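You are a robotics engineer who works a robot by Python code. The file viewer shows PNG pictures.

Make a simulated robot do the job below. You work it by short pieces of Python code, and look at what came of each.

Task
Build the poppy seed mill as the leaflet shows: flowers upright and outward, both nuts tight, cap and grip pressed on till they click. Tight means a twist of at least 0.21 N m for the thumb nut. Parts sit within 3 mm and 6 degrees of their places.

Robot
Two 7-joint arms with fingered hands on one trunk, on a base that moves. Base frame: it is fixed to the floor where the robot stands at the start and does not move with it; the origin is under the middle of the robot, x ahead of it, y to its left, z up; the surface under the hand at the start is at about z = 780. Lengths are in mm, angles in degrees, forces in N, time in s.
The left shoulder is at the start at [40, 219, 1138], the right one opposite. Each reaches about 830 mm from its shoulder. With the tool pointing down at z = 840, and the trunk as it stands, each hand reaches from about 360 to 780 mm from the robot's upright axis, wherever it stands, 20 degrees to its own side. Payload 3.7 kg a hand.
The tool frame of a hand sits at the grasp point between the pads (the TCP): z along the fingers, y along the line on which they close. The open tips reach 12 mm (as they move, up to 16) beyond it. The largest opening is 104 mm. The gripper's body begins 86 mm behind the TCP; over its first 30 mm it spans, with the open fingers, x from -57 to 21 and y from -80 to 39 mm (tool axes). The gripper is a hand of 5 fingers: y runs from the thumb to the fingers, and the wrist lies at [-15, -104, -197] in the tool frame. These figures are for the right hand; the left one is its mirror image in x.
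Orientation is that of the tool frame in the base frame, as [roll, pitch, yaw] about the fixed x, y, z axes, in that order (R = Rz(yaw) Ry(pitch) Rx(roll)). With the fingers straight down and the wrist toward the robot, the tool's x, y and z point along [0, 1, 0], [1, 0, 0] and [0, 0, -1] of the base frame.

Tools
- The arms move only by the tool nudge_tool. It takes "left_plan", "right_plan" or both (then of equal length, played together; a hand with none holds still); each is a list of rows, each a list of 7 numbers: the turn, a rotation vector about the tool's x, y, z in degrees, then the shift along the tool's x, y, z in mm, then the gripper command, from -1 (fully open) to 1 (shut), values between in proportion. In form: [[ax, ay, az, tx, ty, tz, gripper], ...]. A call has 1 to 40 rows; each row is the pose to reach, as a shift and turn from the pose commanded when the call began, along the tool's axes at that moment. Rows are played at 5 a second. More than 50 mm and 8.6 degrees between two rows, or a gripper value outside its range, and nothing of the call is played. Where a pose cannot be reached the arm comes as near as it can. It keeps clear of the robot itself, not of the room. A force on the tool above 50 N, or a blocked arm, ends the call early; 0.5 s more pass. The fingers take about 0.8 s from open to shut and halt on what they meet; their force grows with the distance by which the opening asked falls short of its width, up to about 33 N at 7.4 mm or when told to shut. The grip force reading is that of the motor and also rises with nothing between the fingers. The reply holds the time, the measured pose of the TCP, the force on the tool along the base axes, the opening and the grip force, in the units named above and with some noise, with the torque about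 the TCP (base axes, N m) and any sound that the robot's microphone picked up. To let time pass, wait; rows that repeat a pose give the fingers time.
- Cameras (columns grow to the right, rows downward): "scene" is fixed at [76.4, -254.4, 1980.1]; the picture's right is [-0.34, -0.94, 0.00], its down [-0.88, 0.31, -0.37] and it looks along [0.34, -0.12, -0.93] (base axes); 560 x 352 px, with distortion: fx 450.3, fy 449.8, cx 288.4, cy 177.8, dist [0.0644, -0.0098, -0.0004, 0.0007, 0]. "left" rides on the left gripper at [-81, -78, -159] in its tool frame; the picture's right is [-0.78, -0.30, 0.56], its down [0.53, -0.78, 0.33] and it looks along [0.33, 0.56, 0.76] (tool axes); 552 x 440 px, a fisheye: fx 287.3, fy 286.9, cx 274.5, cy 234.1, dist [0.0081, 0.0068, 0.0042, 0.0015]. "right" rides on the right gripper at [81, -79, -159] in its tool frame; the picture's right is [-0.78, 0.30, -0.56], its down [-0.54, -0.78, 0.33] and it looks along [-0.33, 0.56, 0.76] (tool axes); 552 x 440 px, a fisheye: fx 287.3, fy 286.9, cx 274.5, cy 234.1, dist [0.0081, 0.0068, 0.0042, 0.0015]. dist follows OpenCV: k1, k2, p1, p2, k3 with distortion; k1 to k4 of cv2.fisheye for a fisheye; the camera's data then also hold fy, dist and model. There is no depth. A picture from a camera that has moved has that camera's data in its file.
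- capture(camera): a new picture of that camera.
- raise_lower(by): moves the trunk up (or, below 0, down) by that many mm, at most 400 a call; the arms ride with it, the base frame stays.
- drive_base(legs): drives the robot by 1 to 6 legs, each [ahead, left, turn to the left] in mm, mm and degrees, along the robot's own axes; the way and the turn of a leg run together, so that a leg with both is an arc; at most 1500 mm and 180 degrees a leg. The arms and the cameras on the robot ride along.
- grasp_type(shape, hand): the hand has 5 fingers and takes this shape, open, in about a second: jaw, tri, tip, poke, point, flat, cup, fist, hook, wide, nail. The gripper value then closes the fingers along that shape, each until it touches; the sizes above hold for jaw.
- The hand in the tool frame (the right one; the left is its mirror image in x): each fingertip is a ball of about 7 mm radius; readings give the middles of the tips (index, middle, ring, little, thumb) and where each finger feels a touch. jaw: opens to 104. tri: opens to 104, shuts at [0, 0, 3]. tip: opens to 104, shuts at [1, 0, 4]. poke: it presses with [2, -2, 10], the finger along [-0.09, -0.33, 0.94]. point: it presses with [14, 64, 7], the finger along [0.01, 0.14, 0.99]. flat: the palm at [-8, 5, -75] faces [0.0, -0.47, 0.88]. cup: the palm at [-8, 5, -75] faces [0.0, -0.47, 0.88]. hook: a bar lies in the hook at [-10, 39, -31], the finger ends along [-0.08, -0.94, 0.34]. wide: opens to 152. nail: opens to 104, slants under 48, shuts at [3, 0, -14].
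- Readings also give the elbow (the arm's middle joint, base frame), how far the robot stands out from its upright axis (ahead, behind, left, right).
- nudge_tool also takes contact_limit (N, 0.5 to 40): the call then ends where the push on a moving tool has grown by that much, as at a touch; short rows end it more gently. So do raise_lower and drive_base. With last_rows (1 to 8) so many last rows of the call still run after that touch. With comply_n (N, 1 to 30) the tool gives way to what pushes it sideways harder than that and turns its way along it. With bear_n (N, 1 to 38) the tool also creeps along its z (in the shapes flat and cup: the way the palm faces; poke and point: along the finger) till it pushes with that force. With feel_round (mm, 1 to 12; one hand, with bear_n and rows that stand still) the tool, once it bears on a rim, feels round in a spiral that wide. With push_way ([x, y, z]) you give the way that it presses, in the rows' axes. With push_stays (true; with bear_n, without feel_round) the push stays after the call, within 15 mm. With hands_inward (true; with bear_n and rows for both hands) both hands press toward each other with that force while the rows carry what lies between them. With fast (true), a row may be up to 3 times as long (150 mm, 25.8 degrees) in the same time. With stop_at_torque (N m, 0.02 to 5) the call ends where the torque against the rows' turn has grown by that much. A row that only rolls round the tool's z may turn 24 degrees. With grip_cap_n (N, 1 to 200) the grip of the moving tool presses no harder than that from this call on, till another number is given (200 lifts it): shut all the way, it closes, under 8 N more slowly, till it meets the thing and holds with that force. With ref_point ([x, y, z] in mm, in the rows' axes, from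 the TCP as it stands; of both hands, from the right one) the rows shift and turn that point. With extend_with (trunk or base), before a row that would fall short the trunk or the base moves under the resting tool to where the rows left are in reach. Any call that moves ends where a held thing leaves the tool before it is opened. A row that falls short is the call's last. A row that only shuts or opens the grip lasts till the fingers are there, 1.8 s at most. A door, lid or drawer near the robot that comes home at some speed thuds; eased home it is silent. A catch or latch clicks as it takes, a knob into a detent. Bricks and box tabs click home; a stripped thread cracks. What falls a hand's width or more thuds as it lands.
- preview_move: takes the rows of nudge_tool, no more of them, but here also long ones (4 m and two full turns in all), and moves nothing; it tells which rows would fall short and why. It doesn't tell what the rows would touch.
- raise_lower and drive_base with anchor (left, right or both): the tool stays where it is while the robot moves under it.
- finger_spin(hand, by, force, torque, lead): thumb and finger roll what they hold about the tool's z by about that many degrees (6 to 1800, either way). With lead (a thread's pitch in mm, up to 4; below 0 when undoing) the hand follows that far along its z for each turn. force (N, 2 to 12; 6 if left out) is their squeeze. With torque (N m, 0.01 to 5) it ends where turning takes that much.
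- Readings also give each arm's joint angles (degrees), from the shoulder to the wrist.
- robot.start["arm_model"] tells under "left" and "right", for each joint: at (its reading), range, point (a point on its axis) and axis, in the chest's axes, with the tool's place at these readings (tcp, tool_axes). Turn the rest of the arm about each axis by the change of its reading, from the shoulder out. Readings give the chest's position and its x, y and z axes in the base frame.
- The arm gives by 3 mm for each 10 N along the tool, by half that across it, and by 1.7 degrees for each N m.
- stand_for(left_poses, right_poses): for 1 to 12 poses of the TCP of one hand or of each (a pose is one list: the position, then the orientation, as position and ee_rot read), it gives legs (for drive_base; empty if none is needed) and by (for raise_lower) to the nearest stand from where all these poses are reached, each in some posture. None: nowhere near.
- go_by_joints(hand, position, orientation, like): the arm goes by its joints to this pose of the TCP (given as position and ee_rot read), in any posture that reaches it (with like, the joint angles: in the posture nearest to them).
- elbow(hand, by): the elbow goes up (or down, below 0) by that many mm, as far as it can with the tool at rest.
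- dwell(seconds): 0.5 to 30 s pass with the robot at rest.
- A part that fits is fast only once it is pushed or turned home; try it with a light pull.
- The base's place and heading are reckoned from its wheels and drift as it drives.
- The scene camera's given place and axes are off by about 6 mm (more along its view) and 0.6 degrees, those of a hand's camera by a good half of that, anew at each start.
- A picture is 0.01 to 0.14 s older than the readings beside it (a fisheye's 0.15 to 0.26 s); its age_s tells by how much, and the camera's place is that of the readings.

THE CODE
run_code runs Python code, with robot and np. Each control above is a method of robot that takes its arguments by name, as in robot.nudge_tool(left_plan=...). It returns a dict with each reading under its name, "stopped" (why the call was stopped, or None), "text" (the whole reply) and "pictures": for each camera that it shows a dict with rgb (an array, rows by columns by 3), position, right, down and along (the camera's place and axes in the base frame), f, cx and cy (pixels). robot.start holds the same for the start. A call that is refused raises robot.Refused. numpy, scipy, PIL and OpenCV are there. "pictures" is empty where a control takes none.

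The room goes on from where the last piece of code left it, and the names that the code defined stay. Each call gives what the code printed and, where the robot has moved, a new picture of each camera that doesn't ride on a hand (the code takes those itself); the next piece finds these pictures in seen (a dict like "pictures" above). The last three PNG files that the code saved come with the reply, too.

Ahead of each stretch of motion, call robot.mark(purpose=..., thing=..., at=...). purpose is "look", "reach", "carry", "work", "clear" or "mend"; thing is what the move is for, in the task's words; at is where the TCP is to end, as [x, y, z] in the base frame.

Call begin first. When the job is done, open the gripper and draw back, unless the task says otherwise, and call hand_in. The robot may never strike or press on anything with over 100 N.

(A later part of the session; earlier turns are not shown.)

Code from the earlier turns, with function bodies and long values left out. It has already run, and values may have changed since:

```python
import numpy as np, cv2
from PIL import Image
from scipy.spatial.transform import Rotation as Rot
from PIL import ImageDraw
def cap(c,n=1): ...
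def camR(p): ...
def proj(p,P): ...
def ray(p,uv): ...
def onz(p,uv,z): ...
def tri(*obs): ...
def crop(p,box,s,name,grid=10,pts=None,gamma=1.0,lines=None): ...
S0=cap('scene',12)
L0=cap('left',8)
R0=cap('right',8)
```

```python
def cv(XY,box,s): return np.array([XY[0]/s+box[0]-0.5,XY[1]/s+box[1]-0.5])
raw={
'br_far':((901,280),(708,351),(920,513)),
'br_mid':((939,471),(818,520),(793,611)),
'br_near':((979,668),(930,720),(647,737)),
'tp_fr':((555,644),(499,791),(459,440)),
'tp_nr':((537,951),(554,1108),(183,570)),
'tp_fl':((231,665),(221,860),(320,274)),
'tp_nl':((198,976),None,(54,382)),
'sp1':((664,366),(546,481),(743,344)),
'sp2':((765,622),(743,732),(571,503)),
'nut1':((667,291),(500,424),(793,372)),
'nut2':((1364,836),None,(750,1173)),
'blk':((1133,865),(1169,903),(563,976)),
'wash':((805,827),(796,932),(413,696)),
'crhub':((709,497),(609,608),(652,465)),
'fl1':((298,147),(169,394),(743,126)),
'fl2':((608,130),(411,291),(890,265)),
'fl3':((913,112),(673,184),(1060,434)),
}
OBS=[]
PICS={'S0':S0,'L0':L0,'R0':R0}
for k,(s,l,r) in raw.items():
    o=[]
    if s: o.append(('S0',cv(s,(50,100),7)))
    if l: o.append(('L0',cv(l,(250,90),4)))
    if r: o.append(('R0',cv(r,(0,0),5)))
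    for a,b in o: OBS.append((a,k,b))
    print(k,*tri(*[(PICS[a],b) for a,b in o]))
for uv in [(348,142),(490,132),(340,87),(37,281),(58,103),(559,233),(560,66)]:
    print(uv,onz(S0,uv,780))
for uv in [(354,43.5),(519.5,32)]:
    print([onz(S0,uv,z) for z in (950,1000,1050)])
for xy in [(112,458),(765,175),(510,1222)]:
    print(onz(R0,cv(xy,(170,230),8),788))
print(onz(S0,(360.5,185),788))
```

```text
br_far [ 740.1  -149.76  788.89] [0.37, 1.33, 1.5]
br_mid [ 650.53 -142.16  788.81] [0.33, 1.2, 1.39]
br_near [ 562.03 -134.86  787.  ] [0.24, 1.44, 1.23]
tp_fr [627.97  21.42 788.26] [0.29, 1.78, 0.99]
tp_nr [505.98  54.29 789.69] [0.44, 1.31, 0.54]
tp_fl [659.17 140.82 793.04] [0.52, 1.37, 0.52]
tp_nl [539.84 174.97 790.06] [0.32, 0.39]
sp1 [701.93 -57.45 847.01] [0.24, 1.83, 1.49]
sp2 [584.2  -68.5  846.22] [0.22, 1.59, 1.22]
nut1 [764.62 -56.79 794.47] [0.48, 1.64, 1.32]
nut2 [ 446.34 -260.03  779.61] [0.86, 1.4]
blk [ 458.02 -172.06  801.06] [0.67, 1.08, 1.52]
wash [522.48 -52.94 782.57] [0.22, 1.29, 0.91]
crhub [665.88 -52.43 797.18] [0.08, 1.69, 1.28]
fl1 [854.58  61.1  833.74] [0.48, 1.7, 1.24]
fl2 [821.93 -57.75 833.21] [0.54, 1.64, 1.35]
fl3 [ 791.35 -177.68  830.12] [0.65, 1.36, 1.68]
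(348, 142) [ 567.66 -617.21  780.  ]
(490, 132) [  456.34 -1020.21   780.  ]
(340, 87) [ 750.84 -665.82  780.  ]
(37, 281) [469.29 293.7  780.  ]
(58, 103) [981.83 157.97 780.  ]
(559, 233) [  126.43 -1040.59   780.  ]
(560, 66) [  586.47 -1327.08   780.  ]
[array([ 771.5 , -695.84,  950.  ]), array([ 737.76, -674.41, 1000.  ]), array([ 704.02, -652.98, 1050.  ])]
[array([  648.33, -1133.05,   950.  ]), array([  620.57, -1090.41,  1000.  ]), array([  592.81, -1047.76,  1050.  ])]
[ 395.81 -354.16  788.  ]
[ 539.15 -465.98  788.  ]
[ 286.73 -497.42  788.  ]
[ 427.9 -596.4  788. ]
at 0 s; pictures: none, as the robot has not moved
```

```python
from scipy.optimize import least_squares, minimize
AM=robot.start['arm_model']
ST=dict(robot.start)
def E2R(e): return Rot.from_euler('xyz',e,degrees=True).as_matrix()
def R2E(R): return Rot.from_matrix(R).as_euler('xyz',degrees=True)
def RV(v): return Rot.from_rotvec(np.radians(np.array(v,float))).as_matrix()
def rv(R): return np.degrees(Rot.from_matrix(R).as_rotvec())
def rod(a,t):
    K=np.array([[0,-a[2],a[1]],[a[2],0,-a[0]],[-a[1],a[0],0]]);return np.eye(3)+np.sin(t)*K+(1-np.cos(t))*K@K
AMn={h:dict(at=np.array(AM[h]['at']),ax=np.array(AM[h]['axis'])/np.linalg.norm(AM[h]['axis'],axis=1)[:,None],pt=np.array(AM[h]['point']),rg=np.array(AM[h]['range']),tcp=np.array(AM[h]['tcp']),R=Rot.from_matrix(np.array(AM[h]['tool_axes']).T).as_matrix()) for h in('left','right')}
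def fk(h,q,jac=False):
    m=AMn[h];R=np.eye(3);t=np.zeros(3);ps=[];axs=[]
    for i in range(7):
        ps.append(R@m['pt'][i]+t);axs.append(R@m['ax'][i])
        Ri=rod(m['ax'][i],np.radians(q[i]-m['at'][i]));ti=m['pt'][i]-Ri@m['pt'][i]
        t=R@ti+t;R=R@Ri
    p=R@m['tcp']+t;Rt=R@m['R']
    if jac:
        ps=np.array(ps);axs=np.array(axs)
        J=np.vstack([np.cross(axs,p-ps).T,200*axs.T]);return p,Rt,J,ps
    return p,Rt
def chest(st=None):
    st=st or ST
    return np.array(st['chest position']),np.array(st['chest axes']).T
def ik(h,p,R,q0,ch=None,it=60):
    c,Rc=ch or chest(); p=Rc.T@(np.array(p)-c);R=Rc.T@R
    m=AMn[h];q=np.array(q0,float);lo=m['rg'][:,0];hi=m['rg'][:,1];mid=(lo+hi)/2;hw=(hi-lo)/2
    for k in range(it):
        pp,RR,J,ps=fk(h,q,True)
        e=np.r_[p-pp,200*Rot.from_matrix(R@RR.T).as_rotvec()]
        n=np.linalg.norm(e)
        if n>60:e=e*60/n
        Ji=J.T@np.linalg.inv(J@J.T+25*np.eye(6))
        x=(q-mid)/hw
        dq=np.degrees(Ji@e)+(np.eye(7)-Ji@J)@(-6*x**5)*(k<it-8)
        q=np.clip(q+np.clip(dq,-12,12),lo+1,hi-1)
    return q,n,np.minimum(q-lo,hi-q).min()
def pose(h): return np.array(ST[h+'_position']),E2R(ST[h+'_ee_rot'])
def Rdown(az,tilt=0,roll=0):
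    # az: direction of the tool's y (thumb->fingers) in the base xy plane; tilt>0 leans fingertips forward (toward +y), roll about y
    a=np.radians(az);y=np.array([np.cos(a),np.sin(a),0]);z=np.array([0,0,-1.]);x=np.cross(y,z)
    return np.stack([x,y,z],1)@RV([-tilt,0,0])@RV([0,roll,0])
CAMT={}
for h,P in(('left',L0),('right',R0)):
    p,R=pose(h);CAMT[h]=(R.T@(P['position']-p),camR(P)@R);print(CAMT[h])
def vcam(h,p,R):
    P=dict(L0 if h=='left' else R0);t,C=CAMT[h];P['position']=p+R@t;M=C@R.T
    P['right'],P['down'],P['along']=M;return P
maskR=np.zeros((440,552),np.uint8)
cv2.fillPoly(maskR,[np.array([(279,218),(300,203),(345,185),(377,185),(440,238),(495,286),(552,286),(552,440),(418,440),(413,402),(376,367),(373,337),(250,387),(230,380),(233,358),(288,325),(298,290),(338,263),(343,252),(313,250)])],1)
maskR[(R0['rgb'].max(2)<6)]=1;maskR[:2]=1;maskR[-2:]=1;maskR[:,:2]=1;maskR[:,-2:]=1
dR=cv2.distanceTransform(1-maskR,cv2.DIST_L2,5)-cv2.distanceTransform(maskR,cv2.DIST_L2,5)
a=np.array([567.7,-617.2,780]);b=np.array([456.3,-1020.2,780]);ex=(b-a)/np.linalg.norm(b-a);bk=np.cross([0,0,1],ex)
d=ray(S0,(354,43.5));o=S0['position'];tl=o+d*((a-o)@ex)/(d@ex);print(tl,np.linalg.norm(tl-a))
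up=(tl-a)/np.linalg.norm(tl-a);nl=np.cross(ex,up);print(nl)
LP=np.array([a+ex*u+up*v for u in np.linspace(10,408,6) for v in np.linspace(8,255,4)])
def cost(x):
    p=x[:3];R=Rdown(*x[3:]);P=vcam('right',p,R);uv=proj(P,LP)
    cl=np.clip(uv,0,[551,439]);dd=dR[cl[:,1].astype(int),cl[:,0].astype(int)]-np.linalg.norm(uv-cl,axis=1)
    v=P['position']-LP;r=np.linalg.norm(v,axis=1);res=np.mean(r/np.sqrt(np.clip(v@nl/r,0.01,1)))
    clr=(p-a)@nl
    return res+5*np.sum(np.maximum(0,8-dd))+5*max(0,130-clr)+5*max(0,930-p[2])+0.4*abs(x[5])+0.2*abs(x[4])+.2*abs(x[3])
rng=np.random.default_rng(0);out=[]
for i in range(14):
    x0=np.array([380,-800,980,-40,30,0])+rng.normal(size=6)*[40,80,40,30,25,25]
    r=minimize(cost,x0,method='Nelder-Mead',options=dict(maxfev=900,initial_simplex=np.vstack([x0,x0+np.diag([30,30,30,15,15,15])])));out.append((r.fun,r.x))
for f,x in sorted(out,key=lambda t:t[0])[:8]: print(round(f),x,ik('right',x[:3],Rdown(*x[3:]),ST['right_joint angles']))
```

```text
(array([ -80.39,  -78.99, -157.77]), array([[-0.78, -0.3 ,  0.56],
       [ 0.54, -0.78,  0.33],
       [ 0.33,  0.56,  0.76]]))
(array([  80.71,  -78.71, -158.59]), array([[-0.78,  0.29, -0.56],
       [-0.53, -0.78,  0.34],
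       [-0.34,  0.56,  0.76]]))
[ 709.33 -656.35 1042.14] 300.5153851454851
[-0.84  0.23  0.49]
425 [ 386.81 -917.17  970.43  -27.35    8.     12.21] (array([-20.28, 106.02,  40.98,   4.54, 126.26, -47.4 , -63.95]), np.float64(238.69908577445645), np.float64(2.5440701889737056))
431 [ 360.79 -908.66  943.82  -33.2     0.47   20.29] (array([-23.78, 107.27,  50.74,   4.76, 125.44, -54.11, -57.92]), np.float64(260.79990938575804), np.float64(2.763931157160357))
434 [ 369.09 -786.74  943.77  -50.05   13.79    9.22] (array([  0.95,  60.35,  46.41,  69.35,  44.38, -63.78,   6.9 ]), np.float64(3.4951549124642194e-13), np.float64(51.2215486457935))
440 [ 396.29 -791.96  971.31  -48.41   22.48    8.85] (array([  4.89,  58.95,  44.85,  70.92,  42.25, -57.34,   4.89]), np.float64(3.129835124229151e-13), np.float64(57.658182162097845))
443 [ 392.95 -753.36  930.    -58.59   19.17    9.88] (array([  0.39,  51.94,  42.82,  83.29,  26.89, -62.21,  25.33]), np.float64(1.477614611454068e-13), np.float64(52.79029316083952))
447 [ 419.62 -766.88  954.89  -58.2    28.25   13.63] (array([  5.85,  49.24,  43.08,  81.12,  25.38, -52.73,  20.62]), np.float64(3.6903956727619235e-14), np.float64(62.27410142710104))
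449 [ 417.15 -758.26  946.23  -55.68   30.36    8.65] (array([  4.12,  46.88,  42.63,  84.68,  20.56, -51.99,  20.5 ]), np.float64(2.468391983151602e-13), np.float64(59.322276575636394))
450 [ 484.63 -742.81  965.03 -100.78  -14.37   39.47] (array([ 30.9 ,  63.99,   7.14,  63.51,  33.98, -72.99,  89.1 ]), np.float64(2.899115791585221e-13), np.float64(42.009043311115676))
at 0 s; pictures: none, as the robot has not moved
```

```python
from scipy.interpolate import PchipInterpolator
from scipy.spatial.transform import Slerp, RotationSpline
GR={'left':-1.0,'right':-1.0}
LOG=[]
def upd(r):
    global LAST
    LAST=r
    for k,v in r.items():
        if k not in('pictures',): ST[k]=v
    LOG.append({k:v for k,v in r.items() if k!='pictures'})
    return r
def show(h,r=None):
    r=r or LAST
    print('t',r.get('t'),'stop',r.get('stopped'),'|',h,r.get(h+'_position'),r.get(h+'_ee_rot'),'F',r.get(h+'_wrist_force'),'T',r.get(h+'_wrist_torque'),'w',r.get(h+'_grip_width'),'gf',r.get(h+'_gripper_force'))
    for k,v in r.items():
        if k in('pictures','text','stopped','t') or k in robot.start: continue
        print('   ',k,':',v)
def path(h,wps,step=32,rstep=6.5,start=None,ease=True,nmin=2):
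    # wps: list of (pos,R,grip or None); smooth path through them
    p0,R0_=start or pose(h);P=[p0];Rs=[R0_];G=[GR[h]]
    for w in wps:
        P.append(np.array(w[0],float) if w[0] is not None else P[-1]);Rs.append(w[1] if w[1] is not None else Rs[-1]);G.append(w[2] if len(w)>2 and w[2] is not None else G[-1])
    s=[0]
    for i in range(1,len(P)): s.append(s[-1]+max(np.linalg.norm(P[i]-P[i-1])/step,np.linalg.norm(rv(Rs[i-1].T@Rs[i]))/rstep,0.3))
    s=np.array(s);fp=PchipInterpolator(s,np.array(P));sl=Slerp(s,Rot.from_matrix(np.array(Rs)))
    n=max(nmin,int(np.ceil(s[-1]*(1.2 if ease else 1))))
    while True:
        u=np.arange(1,n+1)/n
        if ease: u=u-0.55*np.sin(2*np.pi*u)/(2*np.pi)*0.6
        t=np.clip(u*s[-1],0,s[-1]);pp=fp(t);RR=sl(t).as_matrix();gg=np.interp(t,s,G)
        dp=np.linalg.norm(np.diff(np.vstack([p0,pp]),axis=0),axis=1).max()
        RA=np.concatenate([[R0_],RR]);dr=max(np.linalg.norm(rv(RA[i].T@RA[i+1])) for i in range(n))
        if dp<48 and dr<8.3: break
        n+=1
    return [(pp[i],RR[i],gg[i]) for i in range(n)]
def rows(h,pl,ref=None):
    p0,R0_=ref or pose(h)
    return [[*map(float,rv(R0_.T@R)),*map(float,R0_.T@(p-p0)),float(np.clip(g,-1,1))] for p,R,g in pl]
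def play(h,pl,quiet=False,**kw):
    for i in range(0,len(pl),40):
        c=pl[i:i+40];r=upd(robot.nudge_tool(**{h+'_plan':rows(h,c)},**kw));GR[h]=c[-1][2]
        if r['stopped']: break
    if not quiet: show(h)
    return r
def mv(h,wps,step=32,rstep=6.5,quiet=False,ease=True,nmin=2,**kw):
    return play(h,path(h,wps,step,rstep,ease=ease,nmin=nmin),quiet,**kw)
def prev(h,wps,**kw):
    pl=path(h,wps,**kw)
    if len(pl)>40: pl=[pl[i] for i in np.linspace(0,len(pl)-1,40).round().astype(int)]
    r=robot.preview_move(**{h+'_plan':rows(h,pl)});print(len(pl),r['text']);return r
def mark(p,t,at): robot.mark(purpose=p,thing=t,at=[float(x) for x in at])
def snap(h,name,n=4):
    P=cap(h,n);P['tool']=pose(h) if h!='scene' else None;P['st']=dict(ST);PICS[name]=P;return P
for k,h in(('L0','left'),('R0','right')): PICS[k]['tool']=pose(h)
W1=[([345,-610,1050],Rdown(-25,5,0))]
W2=[([375,-730,1030],Rdown(-42,16,6)),([396,-792,975],Rdown(-48,22,9))]
prev('right',W1+W2)
mark('look','leaflet and mill base',[396,-792,975])
r=mv('right',W1);print(r['text']);print(r['pictures'].keys())
R1=snap('right','R1')
r=mv('right',W2)
R2=snap('right','R2',8)
crop(R1,(0,0,552,440),3,'a.png',grid=0);crop(R2,(0,0,552,440),3,'b.png',grid=0)
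```

```text
18 every row is in reach
right fingertips at the last pose, as now bent (base frame): [[435.0, -828.0, 998.0], [425.0, -841.0, 995.0], [411.0, -852.0, 996.0], [393.0, -858.0, 1010.0], [359.0, -751.0, 953.0]]
t 3.3 stop None | right [342.8, -609.5, 1052.6] [174.8, 0.2, 65.1] F [-0.7, -0.7, 0.2] T [-0.02, 0.0, -0.01] w 103.6 gf 0.1
    right joints allow a turn about the tool's z of : [190.0, -140.0]
t: 3.3
left_position: [578.0, 37.3, 1071.3]
left_ee_rot: [-179.8, -0.1, 90.1]
left_wrist_force: [0.8, -0.5, 0.6]
left_wrist_torque: [-0.01, 0.0, -0.02]
left_grip_width: 103.7
left_gripper_force: 0.1
left_shape: jaw
left_fingertips: [[-6.3, 58.1, 2.8], [11.0, 58.5, 3.6], [28.5, 59.6, -1.0], [43.0, 56.6, -18.2], [0.6, -59.0, 1.8]]
left_joint angles: [99.3, 19.4, -79.0, 84.1, -116.0, 88.4, -117.5]
left_elbow: [341.4, 304.9, 1191.7]
right_position: [342.8, -609.5, 1052.6]
right_ee_rot: [174.8, 0.2, 65.1]
right_wrist_force: [-0.7, -0.7, 0.2]
right_wrist_torque: [-0.02, 0.0, -0.01]
right_grip_width: 103.6
right_gripper_force: 0.1
right_shape: jaw
right_fingertips: [[5.9, 57.9, 2.6], [-11.4, 59.3, 4.1], [-28.0, 59.2, -0.1], [-42.8, 57.3, -19.2], [-0.5, -59.3, 2.0]]
right_joint angles: [-5.2, 65.2, 55.6, 103.8, 58.0, -99.3, 8.7]
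right_elbow: [41.9, -512.7, 1018.7]
right joints allow a turn about the tool's z of: [190.0, -140.0]
trunk travel left (down, up): [-375.0, 96.0]
robot x, y, heading: [-2.5, 3.0, 0.3]
stands out: [654.0, 359.0, 373.0, 681.0]
chest position: [2.2, -2.3, 1138.9]
chest axes: [[1.0, 0.0, -0.0014], [0.0, 1.0, 0.0021], [0.0014, -0.0021, 1.0]]
dict_keys([])
t 5.6 stop None | right [396.4, -791.1, 973.2] [157.9, -8.3, 45.0] F [0.4, -0.3, 1.3] T [-0.02, 0.01, -0.03] w 103.8 gf 0.1
    right joints allow a turn about the tool's z of : [110.0, -50.0]
at 6 s; pictures: scene, a.png, b.png
```

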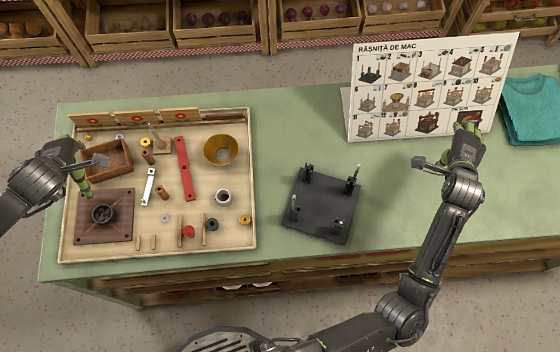

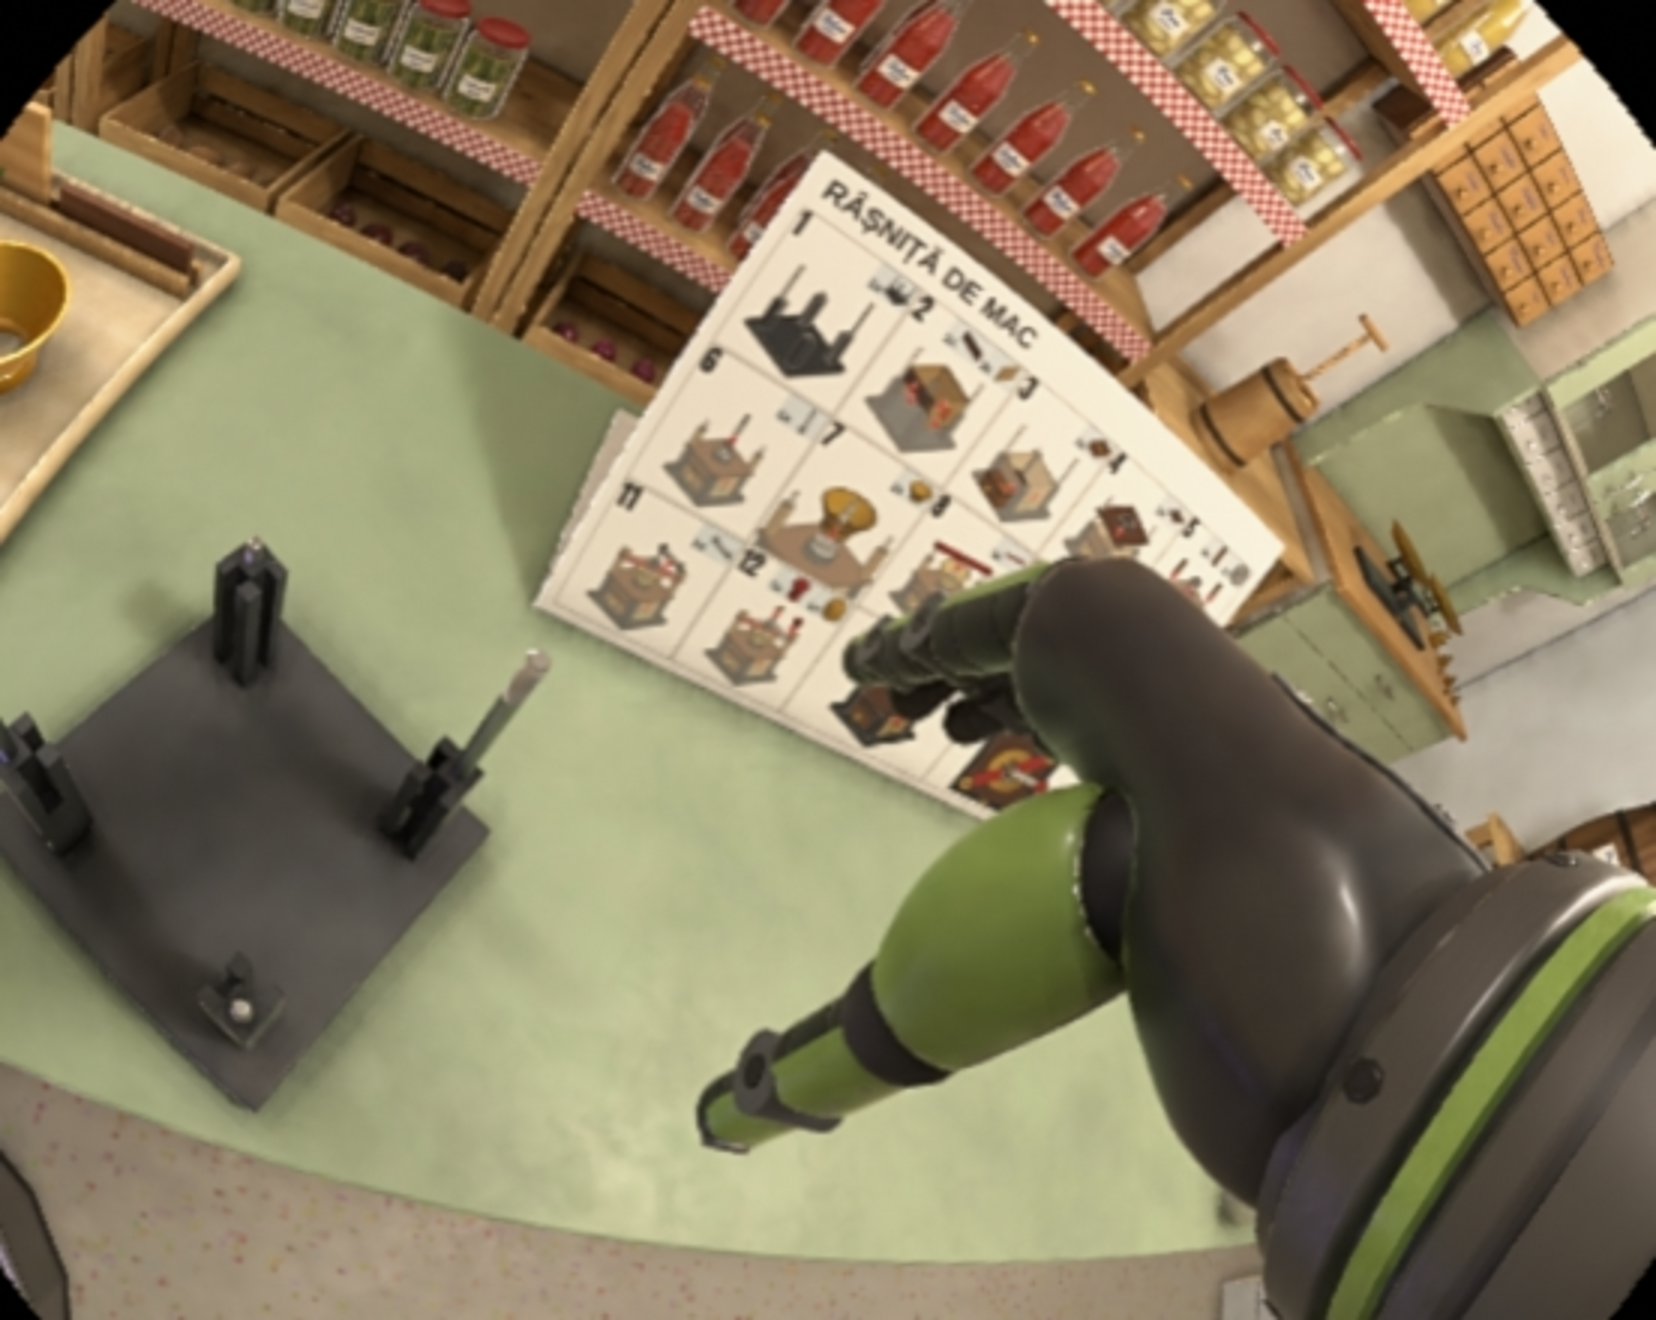

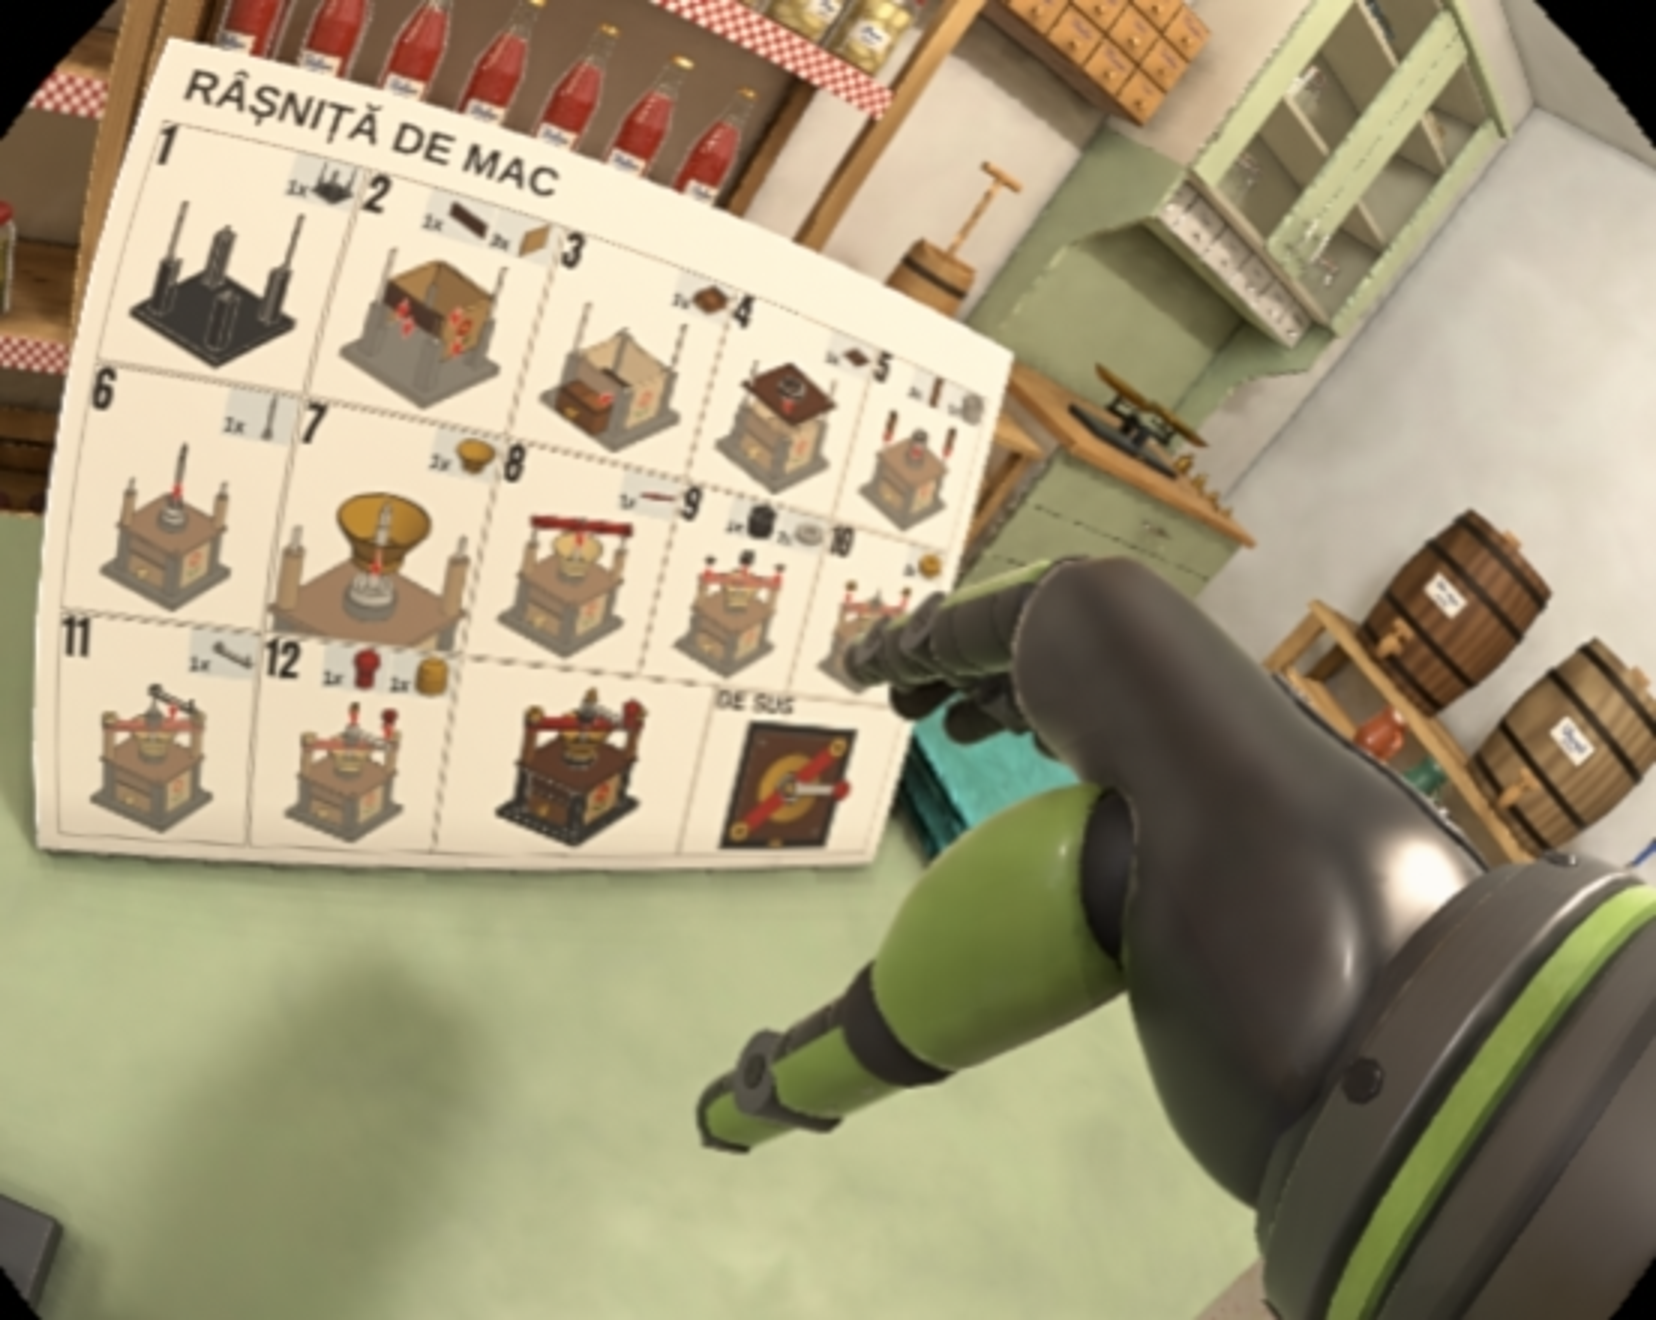

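```python
S1=snap('scene','S1',12)
R2=snap('right','R2',20)
def ortho(p,o,e1,e2,w,h,res,name=None,gamma=1,sharp=0):
    u,v=np.meshgrid(np.arange(0,w,res),np.arange(0,h,res))
    P=np.array(o)+u.reshape(-1,1)*np.array(e1)+v.reshape(-1,1)*np.array(e2)
    uv=proj(p,P).reshape(u.shape+(2,)).astype(np.float32)
    rgb=p['rgb'].astype(np.float32)
    if sharp: rgb=rgb+sharp*(rgb-cv2.GaussianBlur(rgb,(0,0),1.0))
    im=cv2.remap(rgb,uv[...,0],uv[...,1],cv2.INTER_CUBIC)
    im=(255*(np.clip(im,0,255)/255)**gamma).astype(np.uint8)
    if name: Image.fromarray(im).save(name)
    return im
ortho(R2,a+up*270,ex,-up,260,180,0.16,'a.png',sharp=1.0);
ortho(R2,a+up*270+ex*230,ex,-up,200,180,0.16,'b.png',sharp=1.0);
ortho(R2,a+up*100,ex,-up,420,100,0.22,'c.png',sharp=1.0,gamma=0.8);
```

```text
at 6 s; pictures: a.png, b.png, c.png
```

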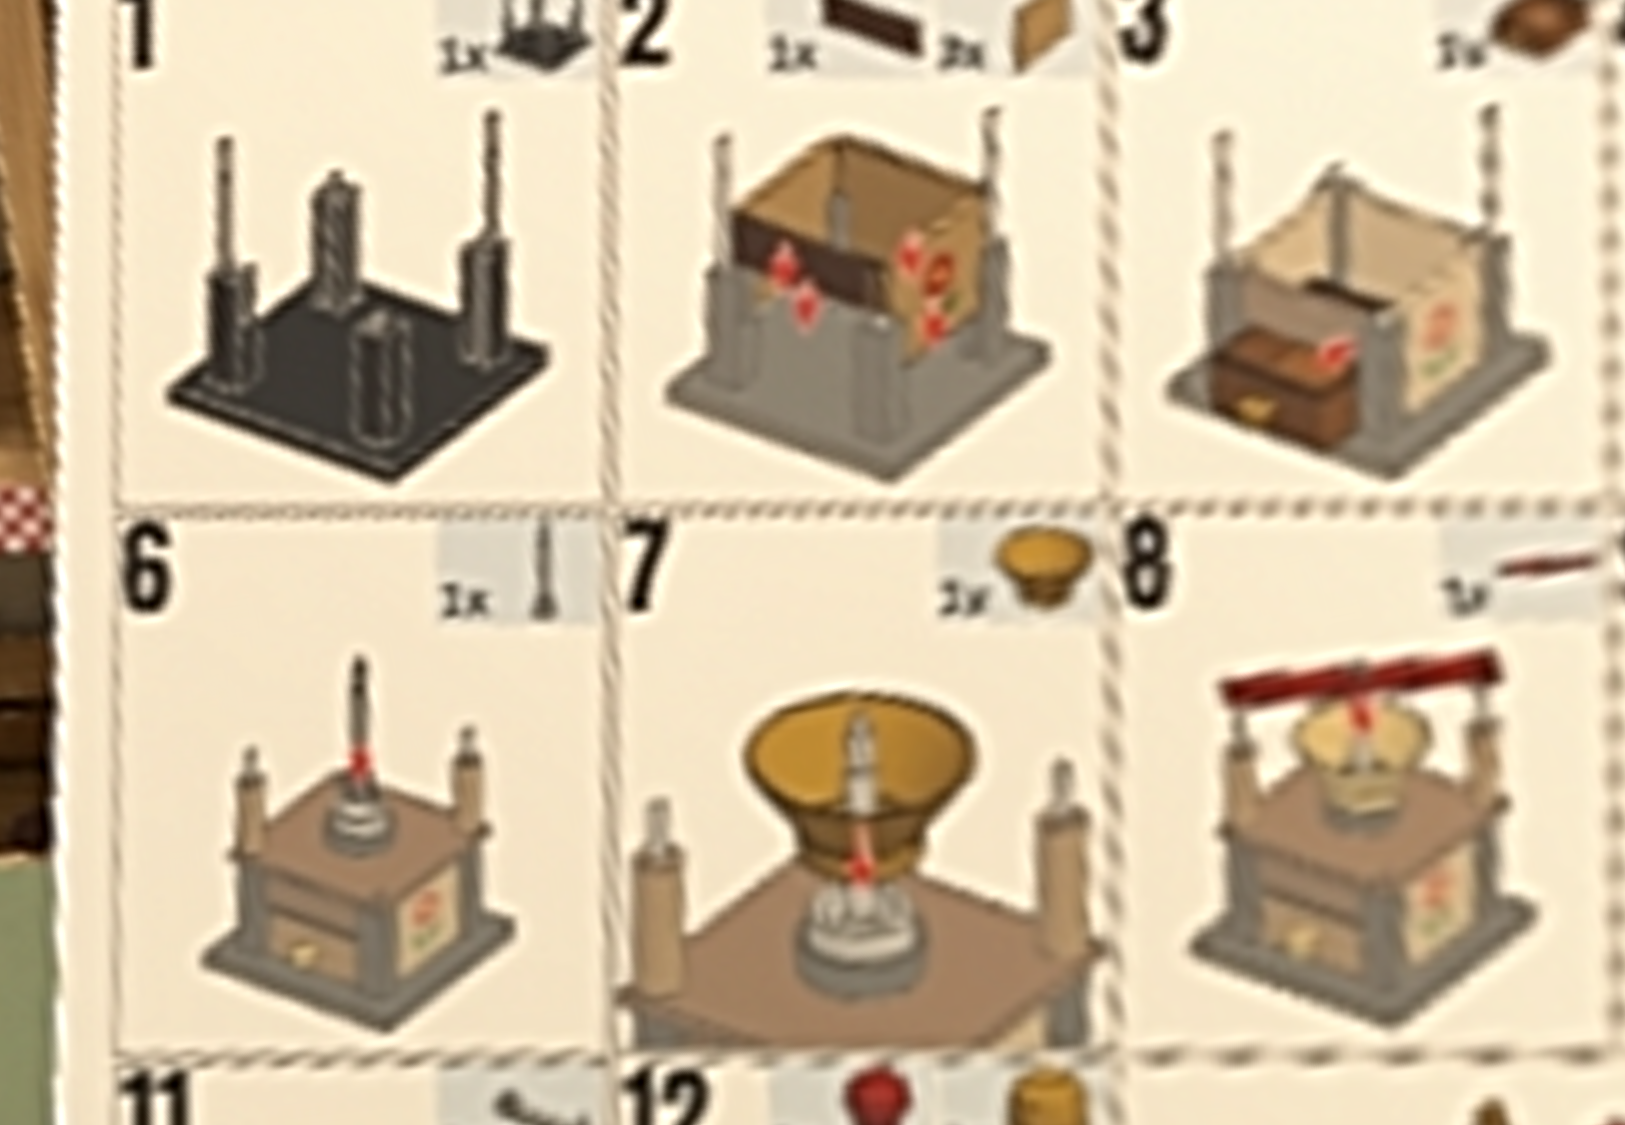

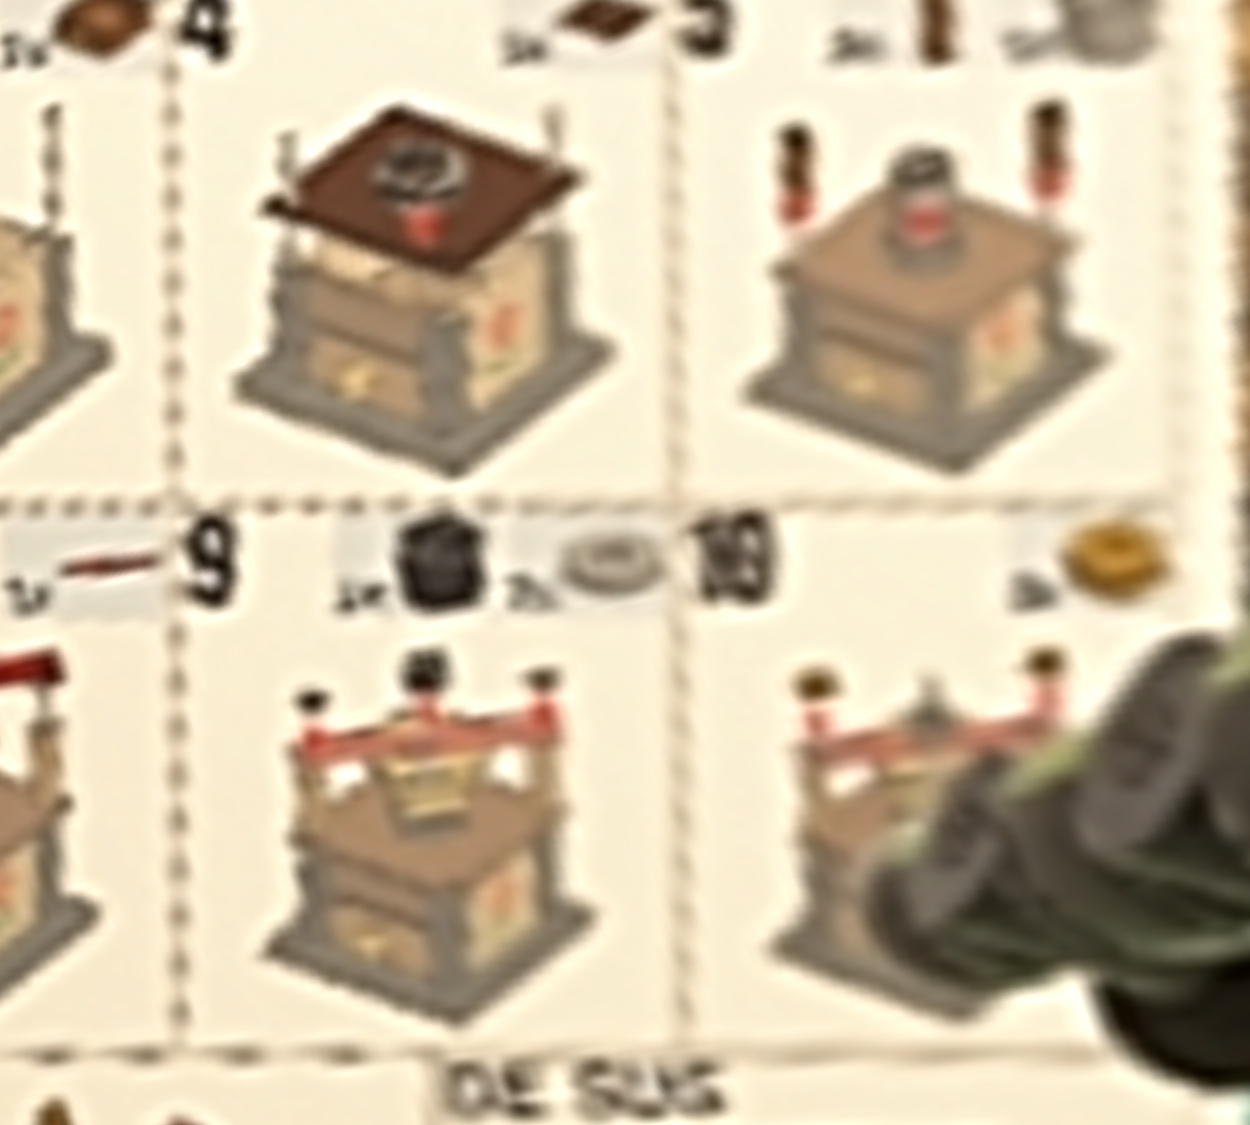

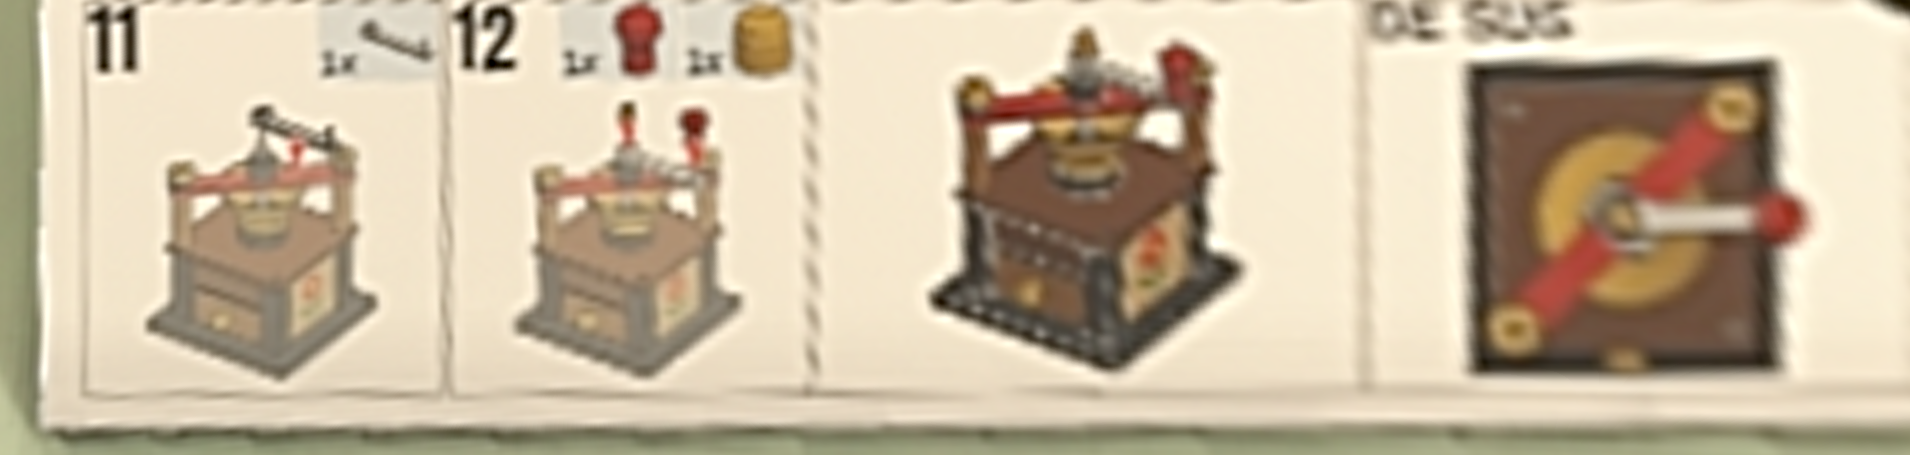

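```python
crop(S1,(270,155,375,250),12,'a.png',gamma=0.55)
crop(R1,(0,170,190,380),7,'b.png',gamma=0.55)
ortho(R2,a+up*275,ex,-up,100,95,0.08,'c.png',sharp=1.0,gamma=0.6);
```

```text
at 6 s; pictures: a.png, b.png, c.png
```

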